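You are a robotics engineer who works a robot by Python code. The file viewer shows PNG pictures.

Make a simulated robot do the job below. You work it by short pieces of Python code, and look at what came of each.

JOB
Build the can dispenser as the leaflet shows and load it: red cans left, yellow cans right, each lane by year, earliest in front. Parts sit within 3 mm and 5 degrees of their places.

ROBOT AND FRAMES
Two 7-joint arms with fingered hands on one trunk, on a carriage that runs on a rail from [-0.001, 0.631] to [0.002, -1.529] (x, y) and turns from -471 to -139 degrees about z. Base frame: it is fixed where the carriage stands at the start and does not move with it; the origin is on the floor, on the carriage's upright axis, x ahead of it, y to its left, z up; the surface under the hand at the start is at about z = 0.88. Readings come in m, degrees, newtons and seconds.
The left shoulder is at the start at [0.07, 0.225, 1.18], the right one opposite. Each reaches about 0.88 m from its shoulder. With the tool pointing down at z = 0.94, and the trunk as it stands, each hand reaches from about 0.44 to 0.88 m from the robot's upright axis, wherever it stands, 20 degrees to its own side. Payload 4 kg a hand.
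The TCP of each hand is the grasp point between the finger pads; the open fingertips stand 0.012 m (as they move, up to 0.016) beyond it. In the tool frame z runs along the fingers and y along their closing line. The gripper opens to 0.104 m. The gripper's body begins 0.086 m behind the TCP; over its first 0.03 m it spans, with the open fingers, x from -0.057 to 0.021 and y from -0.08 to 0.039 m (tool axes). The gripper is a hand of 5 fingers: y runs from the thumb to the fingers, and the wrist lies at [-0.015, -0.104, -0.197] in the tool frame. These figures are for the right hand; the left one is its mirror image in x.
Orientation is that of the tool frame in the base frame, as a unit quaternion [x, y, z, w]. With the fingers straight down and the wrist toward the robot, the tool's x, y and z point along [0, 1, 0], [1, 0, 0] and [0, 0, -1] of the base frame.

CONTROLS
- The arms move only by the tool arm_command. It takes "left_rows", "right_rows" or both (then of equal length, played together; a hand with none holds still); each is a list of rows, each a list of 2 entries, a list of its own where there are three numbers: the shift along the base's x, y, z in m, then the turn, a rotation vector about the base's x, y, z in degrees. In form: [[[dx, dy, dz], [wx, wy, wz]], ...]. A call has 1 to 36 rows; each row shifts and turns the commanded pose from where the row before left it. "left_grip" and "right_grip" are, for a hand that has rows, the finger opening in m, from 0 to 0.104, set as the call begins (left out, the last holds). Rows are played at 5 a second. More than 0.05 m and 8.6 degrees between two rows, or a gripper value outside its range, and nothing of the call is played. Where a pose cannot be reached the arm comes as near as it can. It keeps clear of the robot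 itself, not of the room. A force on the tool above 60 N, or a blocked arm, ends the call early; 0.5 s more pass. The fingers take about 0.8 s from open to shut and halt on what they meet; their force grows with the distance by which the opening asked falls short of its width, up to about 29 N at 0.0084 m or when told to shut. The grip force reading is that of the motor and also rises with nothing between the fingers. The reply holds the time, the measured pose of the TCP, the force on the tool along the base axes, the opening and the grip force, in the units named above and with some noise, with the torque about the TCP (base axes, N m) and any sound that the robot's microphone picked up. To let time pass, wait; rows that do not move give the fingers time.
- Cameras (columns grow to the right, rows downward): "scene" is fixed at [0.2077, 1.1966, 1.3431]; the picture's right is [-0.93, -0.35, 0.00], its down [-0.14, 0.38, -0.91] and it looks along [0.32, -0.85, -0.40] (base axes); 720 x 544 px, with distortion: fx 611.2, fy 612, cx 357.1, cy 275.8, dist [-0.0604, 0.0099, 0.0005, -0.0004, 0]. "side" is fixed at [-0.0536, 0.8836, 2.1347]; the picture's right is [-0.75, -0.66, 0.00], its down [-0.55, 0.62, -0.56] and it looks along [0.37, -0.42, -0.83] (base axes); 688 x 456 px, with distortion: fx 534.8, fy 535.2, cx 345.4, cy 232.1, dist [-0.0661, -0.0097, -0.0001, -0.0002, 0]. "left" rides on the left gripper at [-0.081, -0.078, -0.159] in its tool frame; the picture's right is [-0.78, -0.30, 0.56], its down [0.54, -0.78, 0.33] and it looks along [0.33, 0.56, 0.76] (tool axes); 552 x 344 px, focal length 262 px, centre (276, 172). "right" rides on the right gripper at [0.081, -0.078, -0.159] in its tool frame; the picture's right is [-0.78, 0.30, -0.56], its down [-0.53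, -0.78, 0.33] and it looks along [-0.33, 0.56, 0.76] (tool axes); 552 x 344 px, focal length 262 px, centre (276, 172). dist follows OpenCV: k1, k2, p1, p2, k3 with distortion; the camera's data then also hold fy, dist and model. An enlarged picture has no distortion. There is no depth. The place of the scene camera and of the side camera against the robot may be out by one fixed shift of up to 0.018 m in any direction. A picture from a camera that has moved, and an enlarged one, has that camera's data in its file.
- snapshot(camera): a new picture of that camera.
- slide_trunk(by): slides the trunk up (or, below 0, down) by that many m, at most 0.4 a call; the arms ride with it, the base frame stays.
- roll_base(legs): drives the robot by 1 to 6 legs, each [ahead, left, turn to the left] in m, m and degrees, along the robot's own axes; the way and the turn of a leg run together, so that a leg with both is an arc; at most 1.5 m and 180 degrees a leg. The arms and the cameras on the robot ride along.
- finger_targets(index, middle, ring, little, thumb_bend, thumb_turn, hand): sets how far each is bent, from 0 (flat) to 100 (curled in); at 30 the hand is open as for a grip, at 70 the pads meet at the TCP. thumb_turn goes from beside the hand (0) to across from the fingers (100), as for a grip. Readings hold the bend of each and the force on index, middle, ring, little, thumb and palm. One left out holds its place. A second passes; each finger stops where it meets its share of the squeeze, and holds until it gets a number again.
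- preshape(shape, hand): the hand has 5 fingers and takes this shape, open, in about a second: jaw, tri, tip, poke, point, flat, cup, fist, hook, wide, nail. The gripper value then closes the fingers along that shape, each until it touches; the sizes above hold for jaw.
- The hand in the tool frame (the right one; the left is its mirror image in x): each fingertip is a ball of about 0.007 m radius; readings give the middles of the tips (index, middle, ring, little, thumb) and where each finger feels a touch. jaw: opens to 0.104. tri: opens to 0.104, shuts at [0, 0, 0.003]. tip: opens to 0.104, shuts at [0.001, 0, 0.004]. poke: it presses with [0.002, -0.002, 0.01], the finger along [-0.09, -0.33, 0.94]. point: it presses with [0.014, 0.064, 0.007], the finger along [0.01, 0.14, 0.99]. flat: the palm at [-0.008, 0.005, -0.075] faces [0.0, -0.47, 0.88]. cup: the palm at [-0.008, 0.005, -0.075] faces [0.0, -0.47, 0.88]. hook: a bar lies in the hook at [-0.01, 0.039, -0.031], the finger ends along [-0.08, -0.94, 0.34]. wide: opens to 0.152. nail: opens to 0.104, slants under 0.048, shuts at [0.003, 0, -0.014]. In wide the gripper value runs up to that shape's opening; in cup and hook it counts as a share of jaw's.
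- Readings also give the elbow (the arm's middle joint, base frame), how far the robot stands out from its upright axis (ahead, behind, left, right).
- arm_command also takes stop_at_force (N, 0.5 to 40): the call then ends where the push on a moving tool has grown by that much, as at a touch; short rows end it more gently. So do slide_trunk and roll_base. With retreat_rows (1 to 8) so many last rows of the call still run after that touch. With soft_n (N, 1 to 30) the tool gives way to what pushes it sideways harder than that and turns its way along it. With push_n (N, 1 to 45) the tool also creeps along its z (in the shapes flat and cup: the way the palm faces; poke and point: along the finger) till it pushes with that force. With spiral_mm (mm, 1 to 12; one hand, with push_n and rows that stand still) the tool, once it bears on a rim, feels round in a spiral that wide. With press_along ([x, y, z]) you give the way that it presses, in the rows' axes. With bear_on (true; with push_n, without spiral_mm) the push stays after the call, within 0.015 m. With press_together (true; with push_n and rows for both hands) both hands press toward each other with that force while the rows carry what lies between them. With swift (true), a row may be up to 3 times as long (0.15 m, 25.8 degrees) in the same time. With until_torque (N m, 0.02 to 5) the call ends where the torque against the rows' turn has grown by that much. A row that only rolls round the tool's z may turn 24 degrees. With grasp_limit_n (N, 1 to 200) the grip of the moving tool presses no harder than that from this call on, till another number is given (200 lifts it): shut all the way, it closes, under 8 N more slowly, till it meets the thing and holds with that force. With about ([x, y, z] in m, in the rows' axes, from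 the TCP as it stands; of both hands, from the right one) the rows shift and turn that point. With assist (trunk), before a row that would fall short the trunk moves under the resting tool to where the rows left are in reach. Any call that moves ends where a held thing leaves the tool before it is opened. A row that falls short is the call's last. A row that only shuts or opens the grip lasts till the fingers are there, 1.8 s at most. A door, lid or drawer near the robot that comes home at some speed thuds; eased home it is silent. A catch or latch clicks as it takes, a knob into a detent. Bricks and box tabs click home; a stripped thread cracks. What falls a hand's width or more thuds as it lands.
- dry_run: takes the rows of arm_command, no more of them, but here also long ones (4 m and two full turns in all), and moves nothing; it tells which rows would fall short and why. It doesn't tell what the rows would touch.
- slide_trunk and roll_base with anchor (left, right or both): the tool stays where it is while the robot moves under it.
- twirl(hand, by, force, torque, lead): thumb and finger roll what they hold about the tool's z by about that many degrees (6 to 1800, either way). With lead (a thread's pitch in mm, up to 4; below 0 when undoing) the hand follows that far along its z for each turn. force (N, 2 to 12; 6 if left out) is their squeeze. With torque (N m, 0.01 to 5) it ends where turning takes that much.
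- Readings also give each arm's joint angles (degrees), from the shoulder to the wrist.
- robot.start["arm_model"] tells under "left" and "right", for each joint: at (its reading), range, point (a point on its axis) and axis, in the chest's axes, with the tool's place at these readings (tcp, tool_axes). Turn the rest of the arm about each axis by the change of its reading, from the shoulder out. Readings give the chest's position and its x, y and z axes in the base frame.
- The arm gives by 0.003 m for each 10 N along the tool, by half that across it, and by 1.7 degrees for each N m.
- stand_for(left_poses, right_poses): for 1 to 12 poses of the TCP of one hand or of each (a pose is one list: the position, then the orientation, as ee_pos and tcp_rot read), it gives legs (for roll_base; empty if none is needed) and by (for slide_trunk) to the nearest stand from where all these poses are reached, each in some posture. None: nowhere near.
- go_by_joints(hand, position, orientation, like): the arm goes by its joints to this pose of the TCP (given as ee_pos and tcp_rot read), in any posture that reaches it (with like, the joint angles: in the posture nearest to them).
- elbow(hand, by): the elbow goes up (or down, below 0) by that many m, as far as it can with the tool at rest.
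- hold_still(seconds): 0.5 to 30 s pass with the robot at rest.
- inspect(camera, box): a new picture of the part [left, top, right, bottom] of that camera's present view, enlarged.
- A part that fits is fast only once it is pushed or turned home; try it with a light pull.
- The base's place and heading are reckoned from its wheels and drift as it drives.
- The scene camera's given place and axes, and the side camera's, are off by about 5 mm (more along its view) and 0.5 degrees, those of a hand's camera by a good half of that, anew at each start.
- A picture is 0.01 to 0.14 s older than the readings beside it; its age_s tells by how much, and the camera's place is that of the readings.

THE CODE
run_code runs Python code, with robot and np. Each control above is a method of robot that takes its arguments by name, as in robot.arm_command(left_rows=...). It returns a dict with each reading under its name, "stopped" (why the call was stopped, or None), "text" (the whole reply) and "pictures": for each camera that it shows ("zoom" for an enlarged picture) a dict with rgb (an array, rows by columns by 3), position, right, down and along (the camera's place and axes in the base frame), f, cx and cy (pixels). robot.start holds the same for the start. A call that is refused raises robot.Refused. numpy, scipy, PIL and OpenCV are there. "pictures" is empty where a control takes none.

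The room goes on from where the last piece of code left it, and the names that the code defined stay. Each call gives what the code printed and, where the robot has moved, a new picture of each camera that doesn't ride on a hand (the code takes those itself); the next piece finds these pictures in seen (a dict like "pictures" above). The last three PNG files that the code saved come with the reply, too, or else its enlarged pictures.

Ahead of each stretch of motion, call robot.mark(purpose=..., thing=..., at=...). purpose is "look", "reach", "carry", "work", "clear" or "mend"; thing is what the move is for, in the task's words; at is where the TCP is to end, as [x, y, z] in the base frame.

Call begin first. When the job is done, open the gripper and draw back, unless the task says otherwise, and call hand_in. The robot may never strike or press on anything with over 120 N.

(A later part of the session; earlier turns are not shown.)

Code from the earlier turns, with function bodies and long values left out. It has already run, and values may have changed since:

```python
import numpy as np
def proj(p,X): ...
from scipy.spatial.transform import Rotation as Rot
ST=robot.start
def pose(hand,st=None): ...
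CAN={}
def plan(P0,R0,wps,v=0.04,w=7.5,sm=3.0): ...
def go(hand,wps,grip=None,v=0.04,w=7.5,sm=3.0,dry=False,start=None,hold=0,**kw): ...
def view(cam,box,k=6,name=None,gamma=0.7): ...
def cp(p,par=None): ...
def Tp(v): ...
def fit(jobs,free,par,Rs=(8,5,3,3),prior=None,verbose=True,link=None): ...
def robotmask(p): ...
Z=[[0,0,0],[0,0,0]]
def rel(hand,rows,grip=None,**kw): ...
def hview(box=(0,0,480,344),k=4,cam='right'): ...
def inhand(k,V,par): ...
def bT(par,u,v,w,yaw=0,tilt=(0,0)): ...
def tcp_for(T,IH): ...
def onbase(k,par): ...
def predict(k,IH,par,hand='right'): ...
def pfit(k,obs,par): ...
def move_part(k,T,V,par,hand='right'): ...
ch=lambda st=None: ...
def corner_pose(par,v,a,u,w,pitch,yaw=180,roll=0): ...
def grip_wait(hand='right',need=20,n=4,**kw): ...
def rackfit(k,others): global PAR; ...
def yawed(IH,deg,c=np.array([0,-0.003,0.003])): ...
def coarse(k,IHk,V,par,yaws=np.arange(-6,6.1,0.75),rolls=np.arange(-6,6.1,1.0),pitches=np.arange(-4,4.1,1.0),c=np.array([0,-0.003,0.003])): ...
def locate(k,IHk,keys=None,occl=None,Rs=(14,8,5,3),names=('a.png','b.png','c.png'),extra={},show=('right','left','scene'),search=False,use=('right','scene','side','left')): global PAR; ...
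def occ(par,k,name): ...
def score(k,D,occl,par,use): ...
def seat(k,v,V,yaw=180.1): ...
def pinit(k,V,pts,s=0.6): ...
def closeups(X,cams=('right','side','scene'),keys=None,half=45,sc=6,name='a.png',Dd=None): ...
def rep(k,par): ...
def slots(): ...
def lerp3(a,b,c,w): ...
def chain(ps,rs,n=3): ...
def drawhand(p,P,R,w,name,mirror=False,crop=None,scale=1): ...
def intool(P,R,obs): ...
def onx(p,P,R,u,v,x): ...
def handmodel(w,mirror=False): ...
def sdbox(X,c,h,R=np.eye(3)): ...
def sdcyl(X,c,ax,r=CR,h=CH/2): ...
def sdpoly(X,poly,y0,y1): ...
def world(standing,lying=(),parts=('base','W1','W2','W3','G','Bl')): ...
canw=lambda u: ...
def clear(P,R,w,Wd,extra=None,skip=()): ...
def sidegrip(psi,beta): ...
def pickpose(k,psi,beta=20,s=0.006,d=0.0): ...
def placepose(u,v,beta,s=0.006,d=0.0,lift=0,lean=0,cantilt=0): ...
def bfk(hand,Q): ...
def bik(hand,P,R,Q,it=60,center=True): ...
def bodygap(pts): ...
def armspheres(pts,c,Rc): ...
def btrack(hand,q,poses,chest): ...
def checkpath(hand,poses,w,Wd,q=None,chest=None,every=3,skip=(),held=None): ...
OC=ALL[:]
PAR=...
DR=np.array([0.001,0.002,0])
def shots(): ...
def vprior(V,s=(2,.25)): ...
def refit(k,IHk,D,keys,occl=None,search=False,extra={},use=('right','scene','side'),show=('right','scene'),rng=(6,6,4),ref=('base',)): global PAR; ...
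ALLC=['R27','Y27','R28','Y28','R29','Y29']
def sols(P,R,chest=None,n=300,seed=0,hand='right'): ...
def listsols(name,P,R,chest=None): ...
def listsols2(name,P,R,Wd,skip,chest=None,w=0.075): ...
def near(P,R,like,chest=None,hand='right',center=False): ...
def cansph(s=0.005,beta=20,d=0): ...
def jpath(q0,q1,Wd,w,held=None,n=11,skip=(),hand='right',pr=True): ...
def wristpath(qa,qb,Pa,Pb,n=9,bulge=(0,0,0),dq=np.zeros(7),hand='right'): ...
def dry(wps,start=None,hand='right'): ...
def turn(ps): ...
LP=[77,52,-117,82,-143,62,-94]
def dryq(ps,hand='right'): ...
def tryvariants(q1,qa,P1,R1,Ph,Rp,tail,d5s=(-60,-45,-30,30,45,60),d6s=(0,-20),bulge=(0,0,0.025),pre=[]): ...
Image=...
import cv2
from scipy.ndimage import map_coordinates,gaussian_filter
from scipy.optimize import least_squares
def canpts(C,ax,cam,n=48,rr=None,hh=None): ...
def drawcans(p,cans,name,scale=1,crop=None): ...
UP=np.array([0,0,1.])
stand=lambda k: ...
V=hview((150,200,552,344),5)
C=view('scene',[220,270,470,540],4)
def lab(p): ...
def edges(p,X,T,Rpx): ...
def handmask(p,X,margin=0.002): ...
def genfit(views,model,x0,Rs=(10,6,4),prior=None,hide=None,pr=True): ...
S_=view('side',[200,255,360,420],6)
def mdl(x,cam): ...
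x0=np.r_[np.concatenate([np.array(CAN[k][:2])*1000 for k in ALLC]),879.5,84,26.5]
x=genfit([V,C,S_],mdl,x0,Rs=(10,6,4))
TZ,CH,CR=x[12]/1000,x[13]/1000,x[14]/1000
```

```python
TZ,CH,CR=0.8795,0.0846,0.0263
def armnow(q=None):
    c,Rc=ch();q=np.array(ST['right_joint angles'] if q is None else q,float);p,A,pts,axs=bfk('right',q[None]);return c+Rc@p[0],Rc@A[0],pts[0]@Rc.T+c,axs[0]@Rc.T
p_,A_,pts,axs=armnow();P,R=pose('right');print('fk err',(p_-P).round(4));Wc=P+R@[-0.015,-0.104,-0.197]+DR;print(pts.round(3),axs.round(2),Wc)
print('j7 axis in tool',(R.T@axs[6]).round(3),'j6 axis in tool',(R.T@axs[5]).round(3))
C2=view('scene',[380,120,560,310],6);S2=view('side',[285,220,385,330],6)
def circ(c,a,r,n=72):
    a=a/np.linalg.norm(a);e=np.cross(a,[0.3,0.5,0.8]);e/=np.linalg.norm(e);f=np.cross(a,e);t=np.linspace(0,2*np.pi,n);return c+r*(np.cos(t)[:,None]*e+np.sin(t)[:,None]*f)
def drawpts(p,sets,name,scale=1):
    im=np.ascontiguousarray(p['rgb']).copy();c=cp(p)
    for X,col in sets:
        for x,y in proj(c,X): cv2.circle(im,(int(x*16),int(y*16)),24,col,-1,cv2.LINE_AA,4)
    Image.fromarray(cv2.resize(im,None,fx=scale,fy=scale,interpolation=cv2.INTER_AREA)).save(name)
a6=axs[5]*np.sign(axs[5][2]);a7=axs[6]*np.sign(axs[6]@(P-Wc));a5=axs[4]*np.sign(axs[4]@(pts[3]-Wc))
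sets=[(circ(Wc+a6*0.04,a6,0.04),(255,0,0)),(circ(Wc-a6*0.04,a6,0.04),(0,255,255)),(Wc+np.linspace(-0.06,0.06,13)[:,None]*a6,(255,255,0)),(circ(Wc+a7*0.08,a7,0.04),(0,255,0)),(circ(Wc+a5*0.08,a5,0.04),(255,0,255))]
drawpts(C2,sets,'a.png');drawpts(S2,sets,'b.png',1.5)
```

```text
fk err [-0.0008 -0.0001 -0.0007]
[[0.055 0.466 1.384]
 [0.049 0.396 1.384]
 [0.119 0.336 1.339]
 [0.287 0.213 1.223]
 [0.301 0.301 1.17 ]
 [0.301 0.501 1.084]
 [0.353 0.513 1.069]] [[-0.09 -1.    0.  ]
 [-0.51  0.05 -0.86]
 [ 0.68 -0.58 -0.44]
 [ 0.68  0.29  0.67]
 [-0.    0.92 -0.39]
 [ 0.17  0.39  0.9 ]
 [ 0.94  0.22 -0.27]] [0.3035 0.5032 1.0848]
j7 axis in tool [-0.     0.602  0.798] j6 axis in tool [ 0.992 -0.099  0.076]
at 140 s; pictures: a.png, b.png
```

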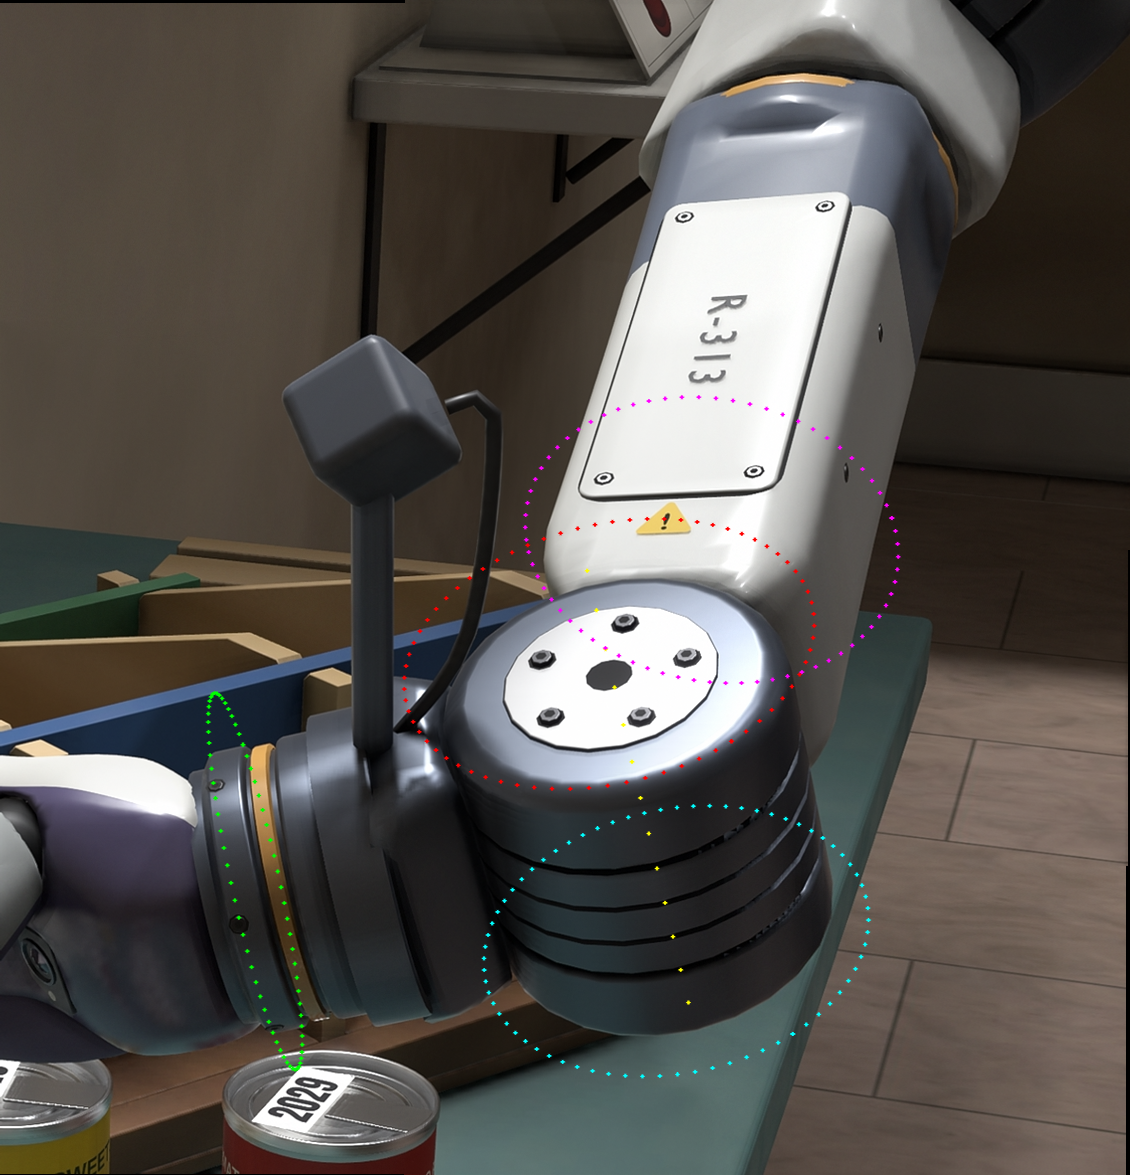

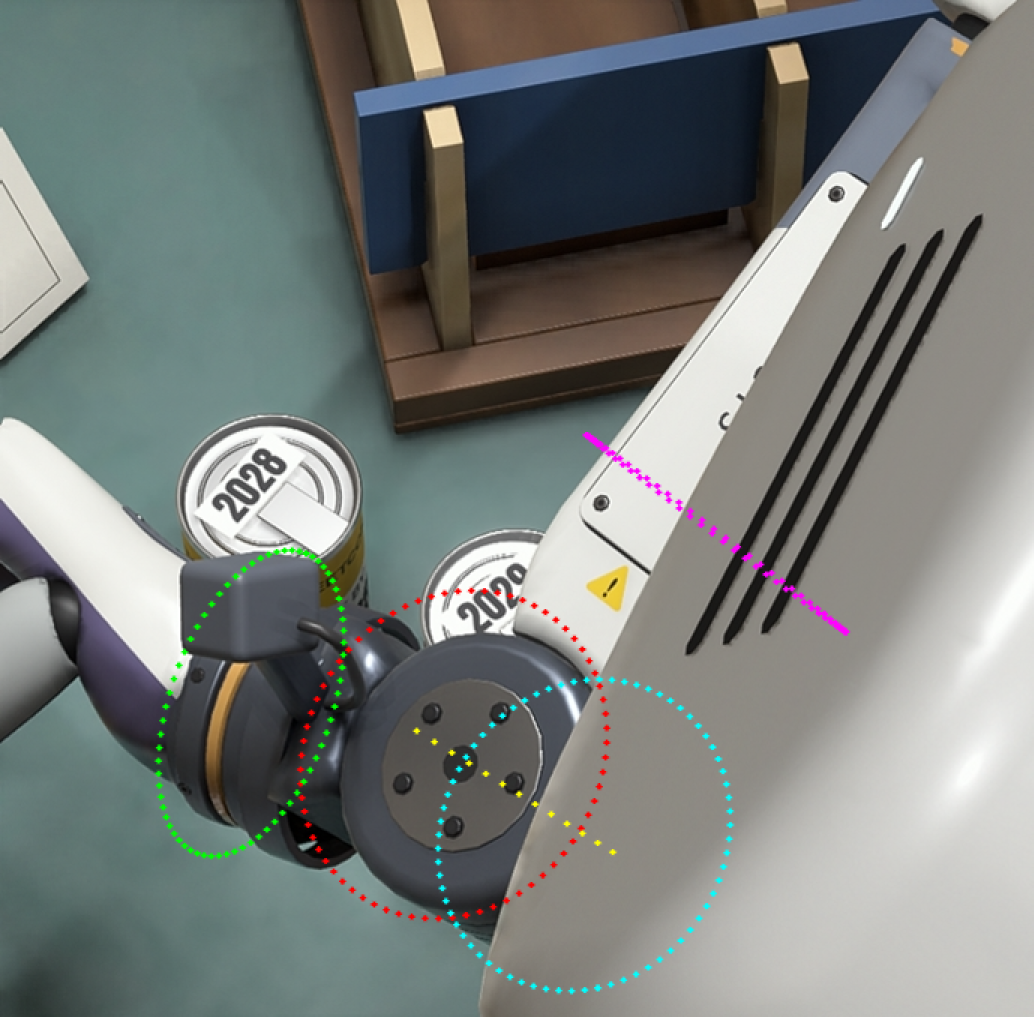

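```python
Pp,Rp=pickpose('R27',52,20,0.0045,0.002);Pp=Pp-DR
P1,R1=pose('right');wps=[(Pp+[0,0,0.07],Rp,0.02),(Pp+[0,0,0.02],Rp,0.022),(Pp,Rp,0.012)]
ps=plan(P1,R1,wps,0.02,5,2.0);print(dryq(ps),clear(Pp+DR,Rp,0.078,world(ALLC))[:4])
r=go('right',wps,v=0.02,w=5,sm=2.0,hold=1)
print((pose('right')[0]-Pp).round(4),np.degrees(Rot.from_matrix(pose('right')[1]@Rp.T).as_rotvec()).round(2))
V=hview();PAR['v_'+V['id']][:3]=DR*1000;C=view('scene',[250,290,430,440],6)
drawcans(V,[stand('R27')],'a.png',0.6);drawcans(C,[stand('R27')],'b.png')
```

```text
ok [(5.3, 'table', 'little'), (10.6, 'R27', 'thumb'), (23.4, 'Y29', 'thumb'), (29.8, 'Y28', 'palm')]
stop: None t 142.4 P [0.4992 0.5901 0.9261] phi -38.0 z [ 0.5783  0.7418 -0.3396] F [-1.0, -0.1, -0.6] M [0.02, -0.03, 0.01] w 0.0784 gf 0.1 ff [0.0, 0.1, 0.1, 0.0, 0.0, 0.0] q [52.4, 23.4, -120.8, 91.9, -41.0, -69.8, -158.4] chest [-0.001, 0.6263, 1.3833]
[-0.0009  0.0001 -0.0002] [ 0.22  0.04 -0.  ]
at 142 s; pictures: scene, side, a.png, b.png
```

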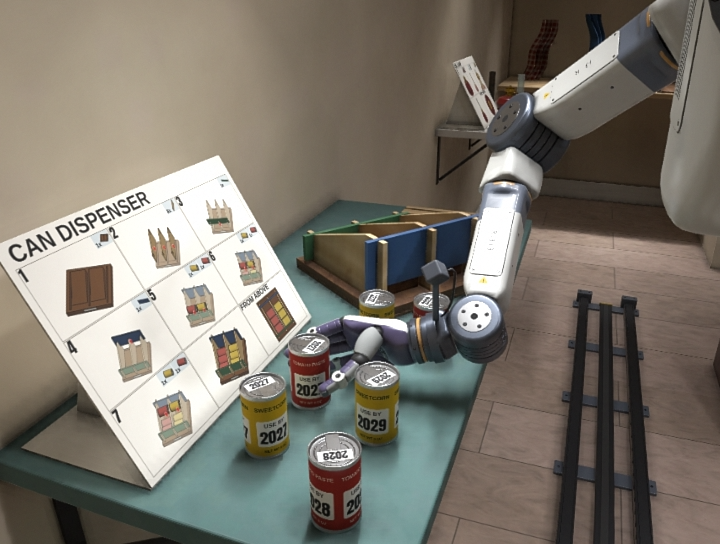

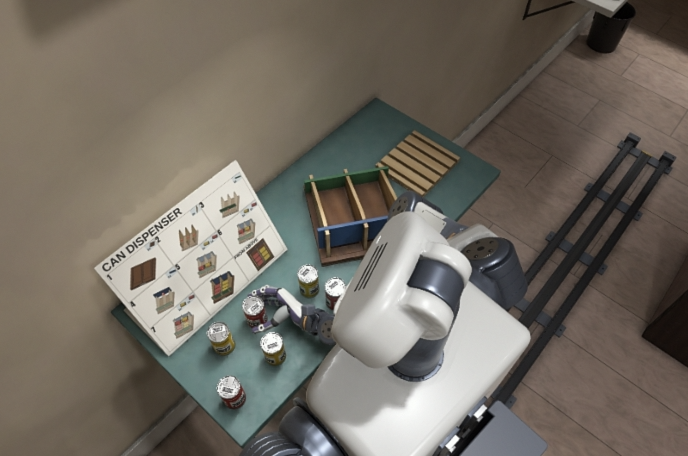

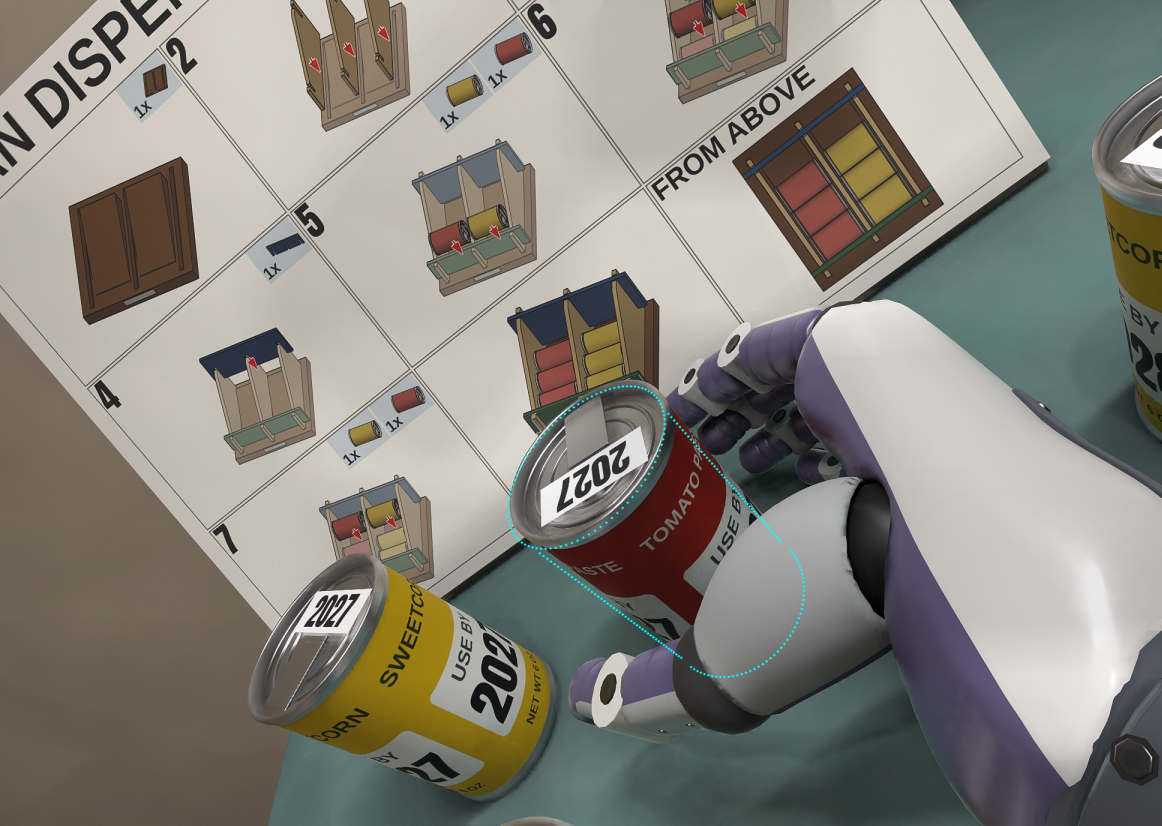

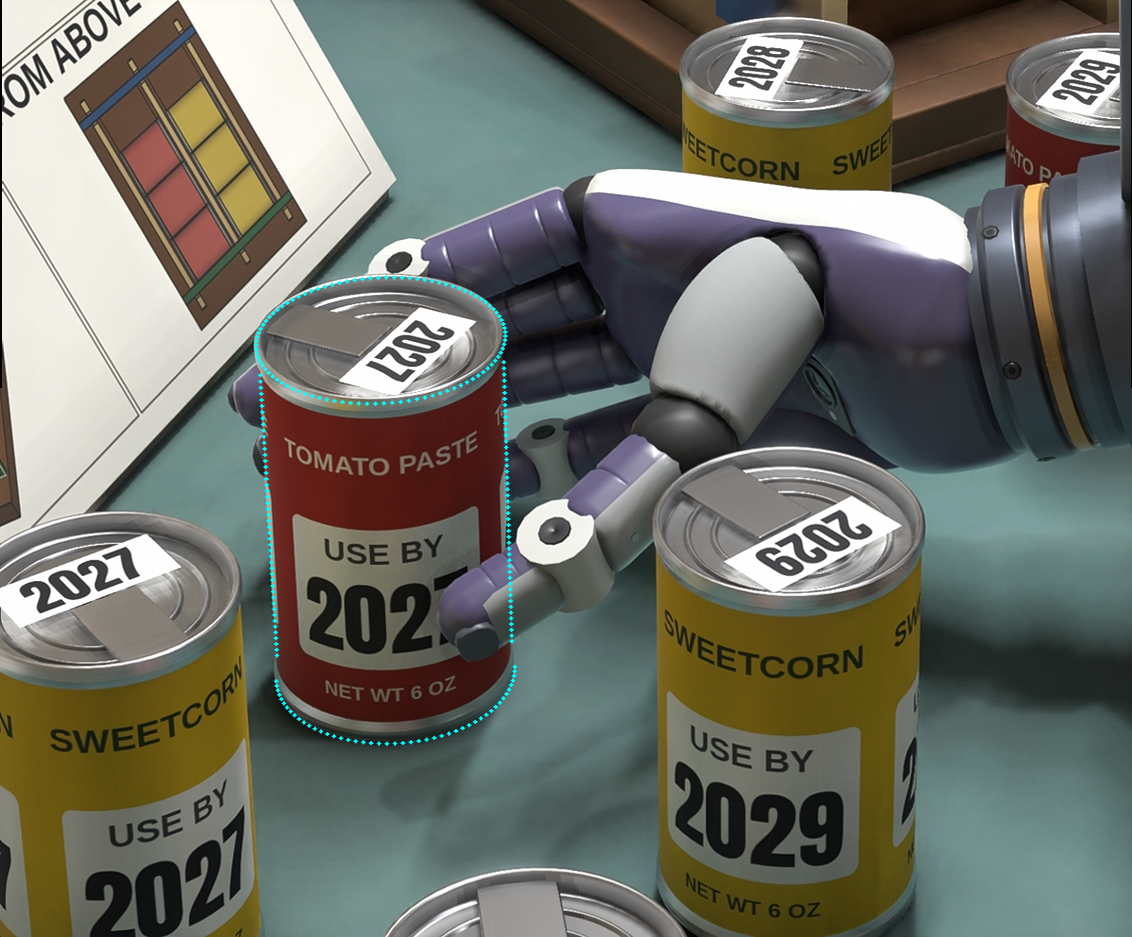

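```python
r=rel('right',[Z,Z],grip=0.042)
print(np.array(ST['right_fingertips']).round(4),ST['right_bend'])
V=hview();PAR['v_'+V['id']][:3]=DR*1000;C=view('scene',[250,290,430,440],6)
drawcans(V,[stand('R27')],'a.png',0.6);drawcans(C,[stand('R27')],'b.png')
```

```text
stop: None t 143.9 P [0.4994 0.5899 0.9261] phi -38.1 z [ 0.5786  0.7407 -0.3414] F [0.1, 0.3, 0.2] M [-0.04, -0.03, 0.01] w 0.0437 gf 10.5 ff [8.5, 5.1, 2.8, 0.0, 16.0, 0.0] q [52.4, 23.4, -120.8, 91.9, -40.9, -69.8, -158.5] chest [-0.0009, 0.6262, 1.3833]
[[ 0.0061  0.0302  0.0037]
 [-0.0111  0.0307  0.0044]
 [-0.0265  0.032  -0.0006]
 [-0.0422  0.0253 -0.0118]
 [ 0.0014 -0.0294  0.0029]] [52.0, 51.0, 52.0, 57.0, 55.0, 100.0]
at 144 s; pictures: scene, side, a.png, b.png
```

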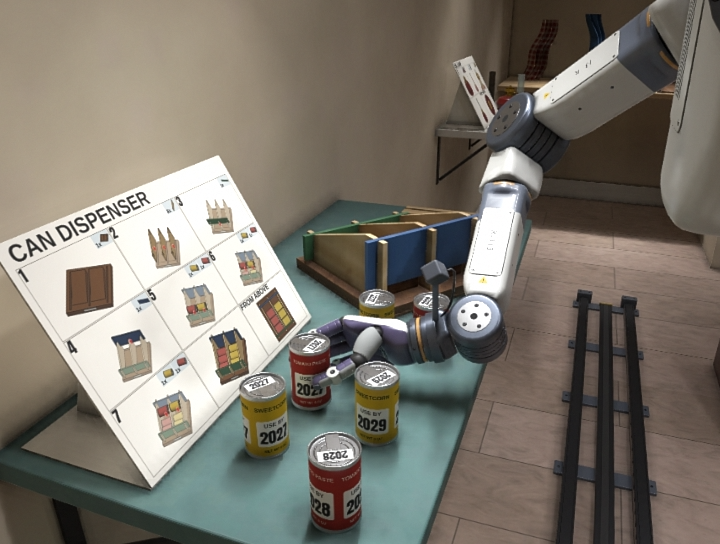

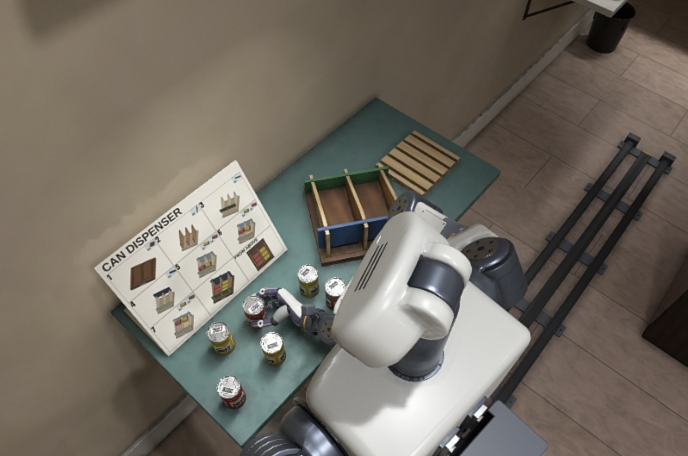

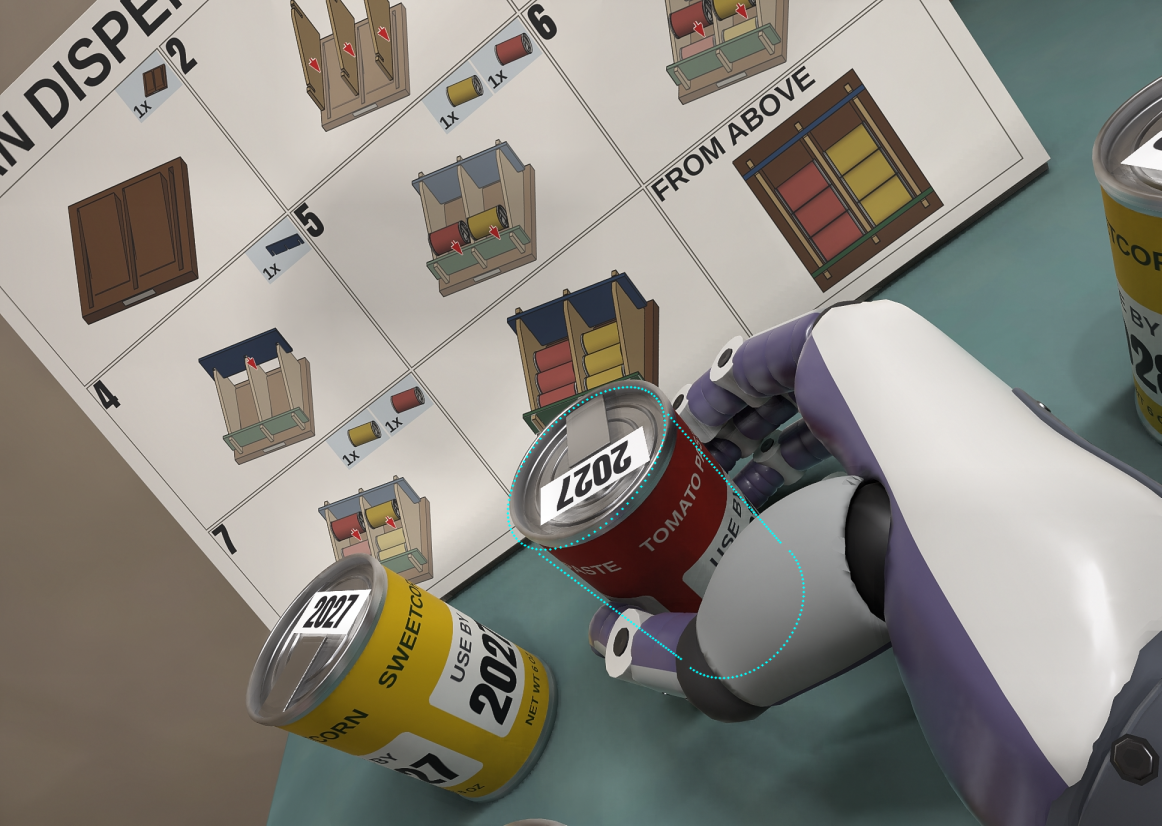

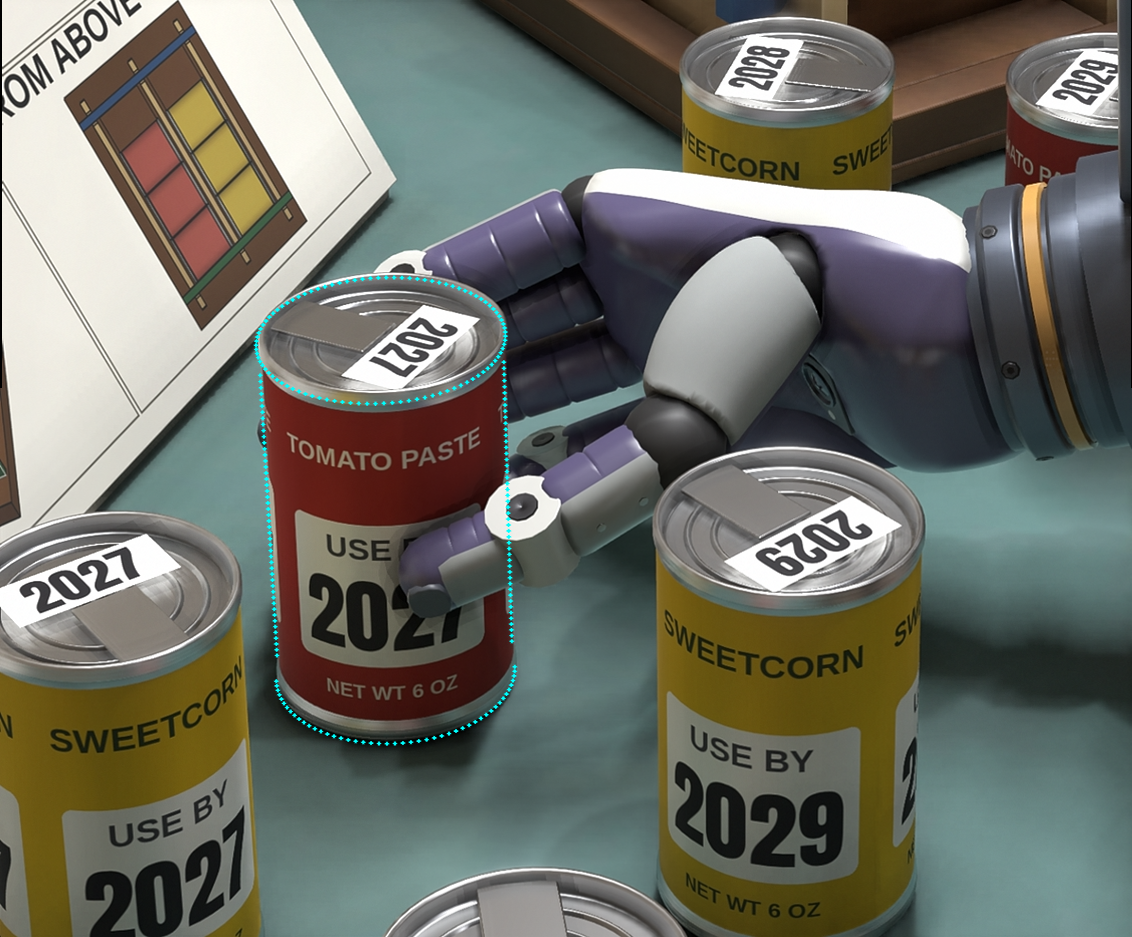

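```python
def carryplan(k,Ph,Rh,lift=0.10,d5=-35,bulge=(0,0,0.03),like=LP,n=7):
    P1,R1=pose('right');Pu=P1+[0,0,lift];qu,e,m=near(Pu,R1,ST['right_joint angles'],center=True);qb,e,m=near(Ph,Rh,like,center=True)
    mid,Qs=wristpath(qu,qb,Pu,Ph,n,bulge=bulge,dq=[0,0,0,0,d5,0,-d5])
    return [(P1+[0,0,0.02],R1,0.015),(Pu,R1,0.03)]+mid[1:-1]+[(Ph,Rh)],Qs
def pathclear(ps,w,Wd,held=None,skip=()):
    S,N=handmodel(w)
    if held is not None: S=np.r_[S,held];N=np.r_[N,['held']*len(held)]
    out={}
    for i,(P,R) in enumerate(ps):
        X=S[:,:3]@R.T+P+DR
        for n,f in Wd.items():
            if n in skip: continue
            d=f(X)-S[:,3];j=d.argmin();c=(round(float(d[j])*1000),n,str(N[j]),i);out[n]=min(out.get(n,c),c)
    return sorted(out.values())[:4]
def armclear(Qs,Wd):
    return min(min((round(float((f(As[:,:3])-As[:,3]).min())*1000),n) for n,f in Wd.items()) for As in [armspheres(p,*ch()) for p in bfk('right',Qs)[2]])
Pl,Rl_=placepose(34,-51,20,0.0045,0.002,lift=1);Pl=Pl-DR;Ph=Pl+[0,0,0.095];Wd=world(ALLC[1:])
for d5 in(-50,-35,0,30,45):
    wps,Qs=carryplan('R27',Ph,Rl_,d5=d5,bulge=(0,0,0.04));ps=plan(*pose('right'),wps,0.04,7.5,3.0)
    print(d5,len(ps),turn(ps),dryq(ps+[(Pl,Rl_)]),pathclear(ps,0.046,Wd,cansph(0.0045,20,0.002),('table',)),armclear(Qs,Wd))
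```

```text
-50 27 139 ok [(4, 'W1', 'held', 15), (6, 'Bl', 'held', 15), (12, 'W2', 'held', 19), (25, 'Y29', 'thumb', 0)] (77, 'R29')
-35 26 130 ok [(5, 'Bl', 'held', 14), (5, 'W1', 'held', 14), (14, 'W2', 'held', 18), (25, 'Y29', 'thumb', 0)] (87, 'Bl')
0 24 114 (row 14: joint 3 at its end (1 is at the shoulde [(4, 'Bl', 'held', 12), (6, 'W1', 'held', 12), (14, 'W2', 'held', 17), (25, 'Y29', 'thumb', 0)] (107, 'R29')
30 24 111 ok [(3, 'W1', 'held', 12), (5, 'Bl', 'held', 11), (12, 'W2', 'held', 16), (25, 'Y29', 'thumb', 0)] (107, 'R29')
45 25 113 ok [(3, 'W1', 'held', 12), (6, 'Bl', 'held', 12), (12, 'W2', 'held', 16), (25, 'Y29', 'thumb', 0)] (107, 'R29')
at 144 s; pictures: scene, side
```

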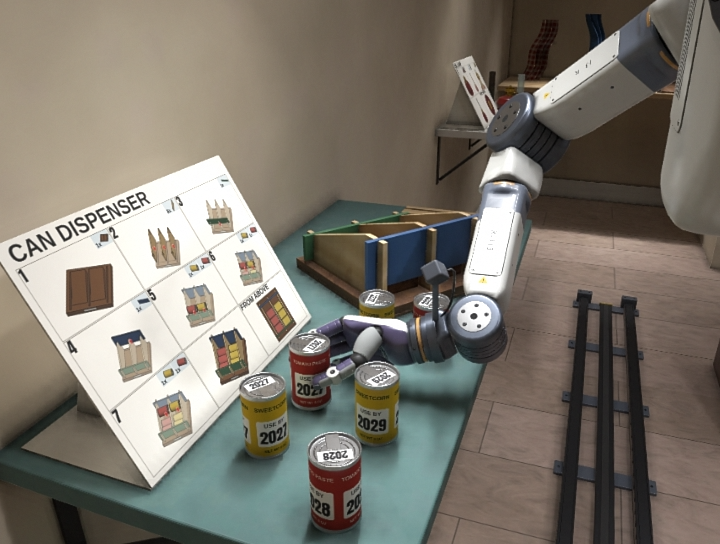

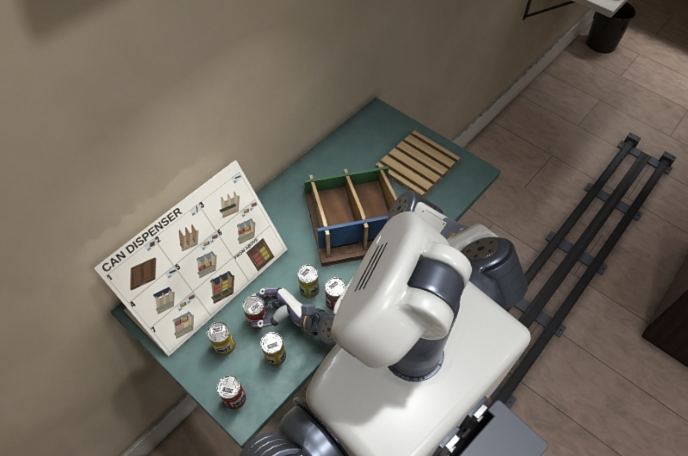

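```python
Ph=Pl+[0,0,0.09]
for d5 in(-45,-35,35,45,60):
    wps,Qs=carryplan('R27',Ph,Rl_,d5=d5,bulge=(0.02,0,0.08));res=[]
    for vv,ww in((0.04,7.5),(0.033,6.2)):
        ps=plan(*pose('right'),wps,vv,ww,3.0);res.append((len(ps),dryq(ps+[(Pl,Rl_)])))
    print(d5,turn(ps),res,pathclear(ps,0.046,Wd,cansph(0.0045,20,0.002),('table',)),armclear(Qs,Wd))
```

```text
-45 140 [(27, 'ok'), (31, 'ok')] [(21, 'W3', 'held', 30), (22, 'W2', 'held', 29), (25, 'Y29', 'thumb', 0), (30, 'Y28', 'palm', 0)] (90, 'R29')
-35 134 [(26, 'ok'), (30, 'ok')] [(21, 'W3', 'held', 29), (22, 'W2', 'held', 28), (25, 'Y29', 'thumb', 0), (30, 'Y28', 'palm', 0)] (96, 'R29')
35 112 [(25, 'ok'), (29, 'ok')] [(21, 'W3', 'held', 28), (22, 'W2', 'held', 27), (25, 'Y29', 'thumb', 0), (30, 'Y28', 'palm', 0)] (107, 'R29')
45 113 [(25, 'ok'), (29, 'ok')] [(21, 'W3', 'held', 28), (22, 'W2', 'held', 27), (25, 'Y29', 'thumb', 0), (30, 'Y28', 'palm', 0)] (107, 'R29')
60 117 [(26, 'ok'), (29, 'ok')] [(21, 'W3', 'held', 28), (22, 'W2', 'held', 27), (25, 'Y29', 'thumb', 0), (30, 'Y28', 'palm', 0)] (107, 'R29')
at 144 s; pictures: scene, side
```

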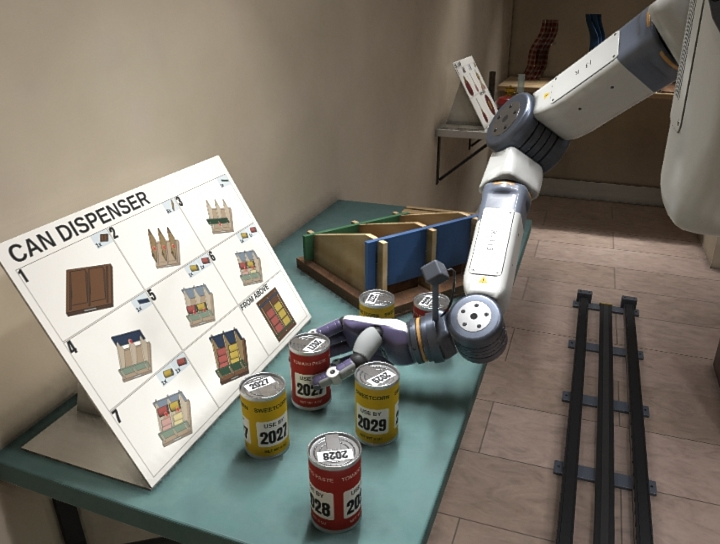

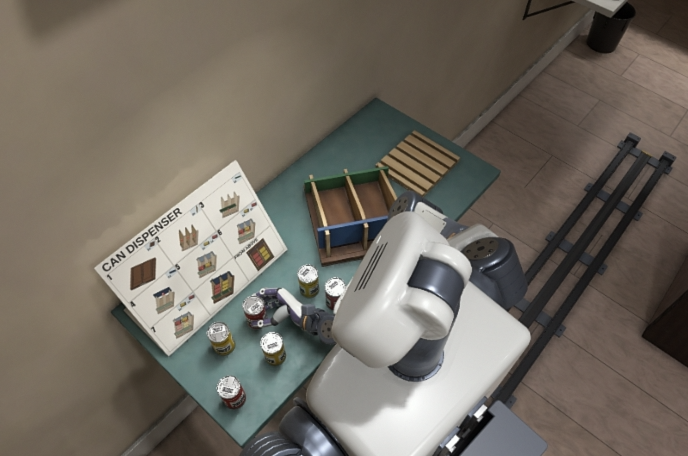

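```python
wps,Qs=carryplan('R27',Ph,Rl_,d5=45,bulge=(0.02,0,0.08))
robot.mark(purpose='carry',thing='red 2027 can to the left lane',at=[float(x) for x in Pl])
r=go('right',wps,v=0.033,w=6.2,hold=1)
print((pose('right')[0]-Ph).round(4),np.degrees(Rot.from_matrix(pose('right')[1]@Rl_.T).as_rotvec()).round(2))
def heldcan(s=0.0045,beta=20,d=0.002):
    P,R=pose('right');b=np.radians(beta);ax=np.array([np.cos(b),0,-np.sin(b)]);f=np.array([np.sin(b),0,np.cos(b)]);return P+DR+R@(-s*ax-d*f),R@ax
V,D=shots();Cc,ax=heldcan()
drawcans(V,[(Cc,ax)],'a.png',0.6);drawcans(D['scene'],[(Cc,ax)],'b.png',0.8);drawcans(D['side'],[(Cc,ax)],'c.png')
```

```text
stop: None t 150.1 P [0.5216 0.1211 1.0245] phi -36.21 z [-0.2001 -0.2716 -0.9414] F [0.8, -0.7, -2.2] M [-0.01, -0.01, -0.01] w 0.045 gf 11.3 ff [5.9, 3.3, 1.5, 0.0, 10.8, 0.0] q [93.6, 57.0, -124.7, 93.3, -135.4, 67.3, -98.1] chest [-0.0004, 0.626, 1.3817]
[0.0004 0.0011 0.0004] [ 0.27 -0.12 -0.11]
at 150 s; pictures: scene, side, a.png, b.png, c.png
```

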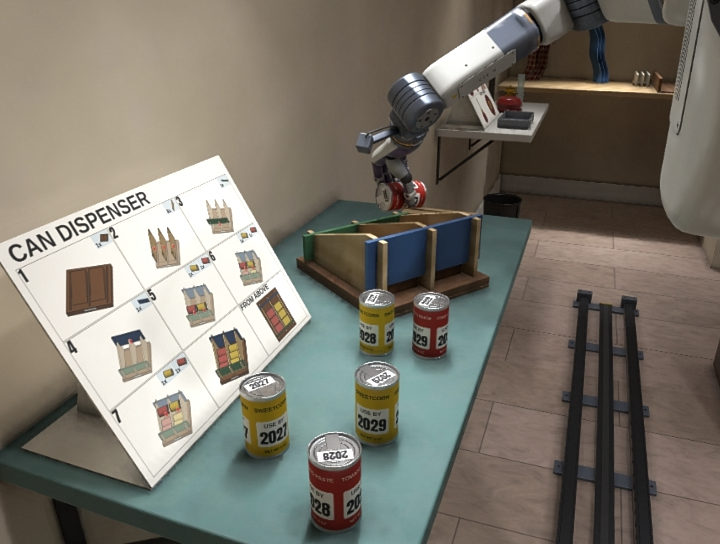

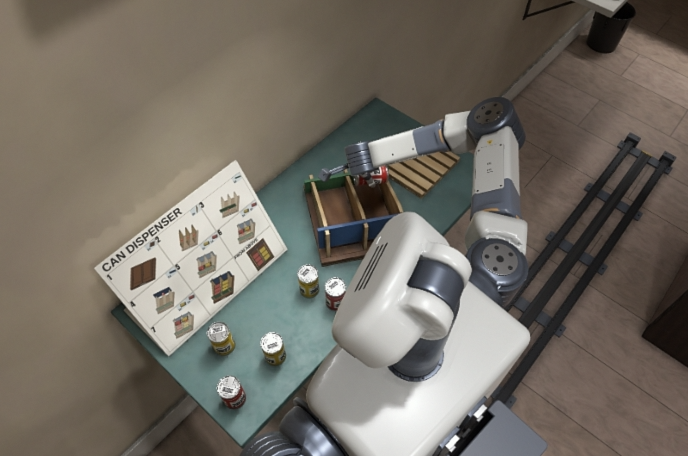

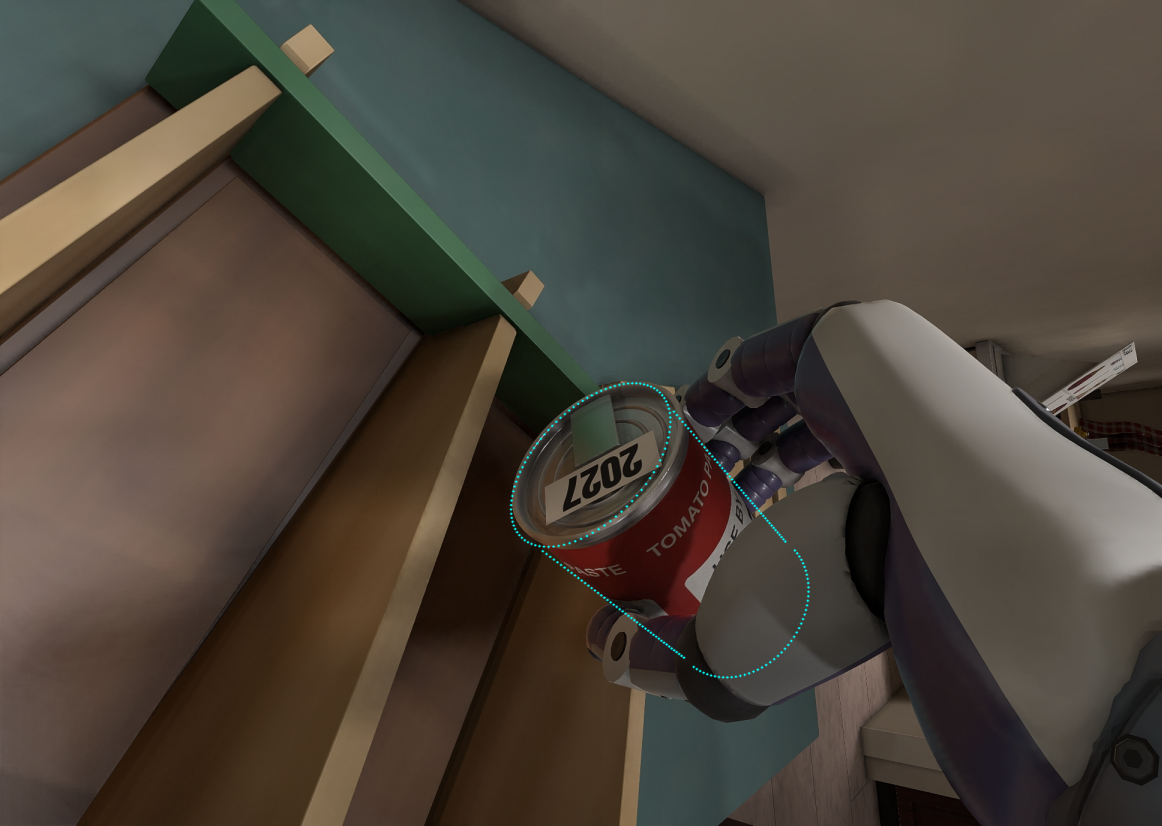

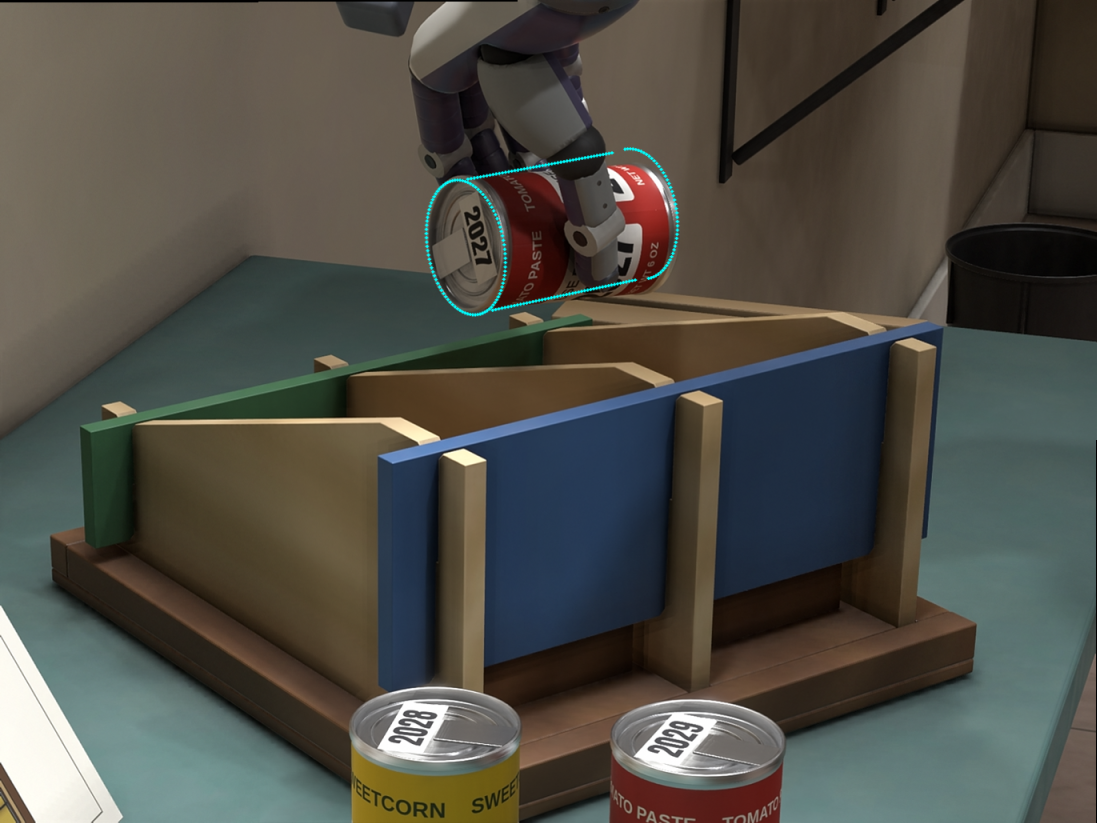

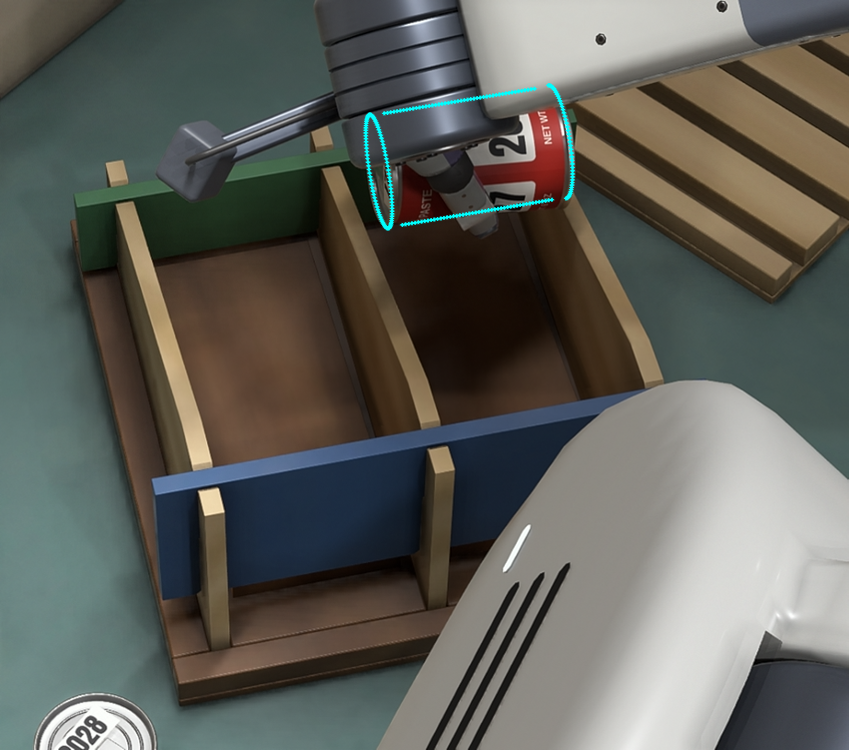

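```python
def canpose(x):
    """x = u,v,w (mm), yaw about w, tilt (lid up) in degrees"""
    Cc,Rb=bT(PAR,x[0],x[1],x[2]);a,b=np.radians(x[3:5]);return Cc,Rb@np.array([-np.sin(a)*np.cos(b),np.cos(a)*np.cos(b),np.sin(b)])
def canx(Cc,ax):
    C0,Rb=Tp(PAR['base']);a=Rb.T@ax;return np.r_[Rb.T@(Cc-C0)*1000,np.degrees(np.arctan2(-a[0],a[1])),np.degrees(np.arcsin(a[2]))]
def armmask(p,X):
    q=np.array(ST['right_joint angles'],float);As=armspheres(bfk('right',q[None])[2][0],*ch());As[:,3]-=0.004
    o=np.array(cp(p)['position']);d=X-o;L=np.linalg.norm(d,axis=1);d=d/L[:,None];t=(As[:,:3]-o)@d.T;dist=np.sqrt((np.sum((As[:,:3]-o)**2,1)[:,None]-t**2).clip(0))
    return ((dist<As[:,3:4])&(t<L[None])&(t>0.05)).any(0) if p['cam']!='right' else np.zeros(len(X),bool)
def fitheld(D,x0,tilts=(0,4,8),CHv=0.0835):
    V=D['right'];best=None
    def mdl(x,cam): return [canpts(*canpose(x),cam,72,0.0262,CHv)]
    for t in tilts:
        xs=np.array(x0,float);xs[4]+=t
        x=genfit([V,D['scene'],D['side']],mdl,xs,Rs=(14,8,5,3),hide=armmask,pr=False)
        sc=0
        for p in (V,D['scene'],D['side']):
            X,T,K=mdl(x,cp(p))[0];xy,n,ok=edges(p,X,T,3);ok&=(K!='in')&~handmask(p,X)&~armmask(p,X);sc+=(np.linalg.norm(xy-proj(cp(p),X),axis=1)[ok]<1.6).sum()
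        print(t,x.round(1),sc)
        if best is None or sc>best[0]: best=(sc,x)
    return best[1]
def localize(D,keys=('base','W1','W2','W3','G','Bl')):
    global PAR
    V=D['right'];PAR=fit([(V,list(keys),OC)],{'v_'+V['id']:None},PAR,Rs=(10,6,4),prior=vprior(V,(1,.12)))
localize(D)
x0=canx(Cc,ax);print('nominal',x0.round(1));xc=fitheld(D,x0)
drawcans(V,[canpose(xc)],'a.png',1,(700,500,1500,1300));drawcans(D['scene'],[canpose(xc)],'b.png',2,(480,100,900,460));drawcans(D['side'],[canpose(xc)],'c.png',2,(300,40,650,300))
```

```text
right:1780pts med 0.38
v_V68 [ 1.29  2.93 -0.83 -0.13  0.15 -0.05] +- [0.22 0.16 0.09 0.04 0.04 0.02]
nominal [ 33.7 -49.9 125.3  -0.1   0.3]
0 [ 33.5 -48.6 123.3  -1.1   5.1] 232
4 [ 33.7 -50.1 122.9   0.1   6.1] 232
8 [ 33.8 -50.2 122.8   0.3   6.3] 232
at 150 s; pictures: a.png, b.png, c.png
```

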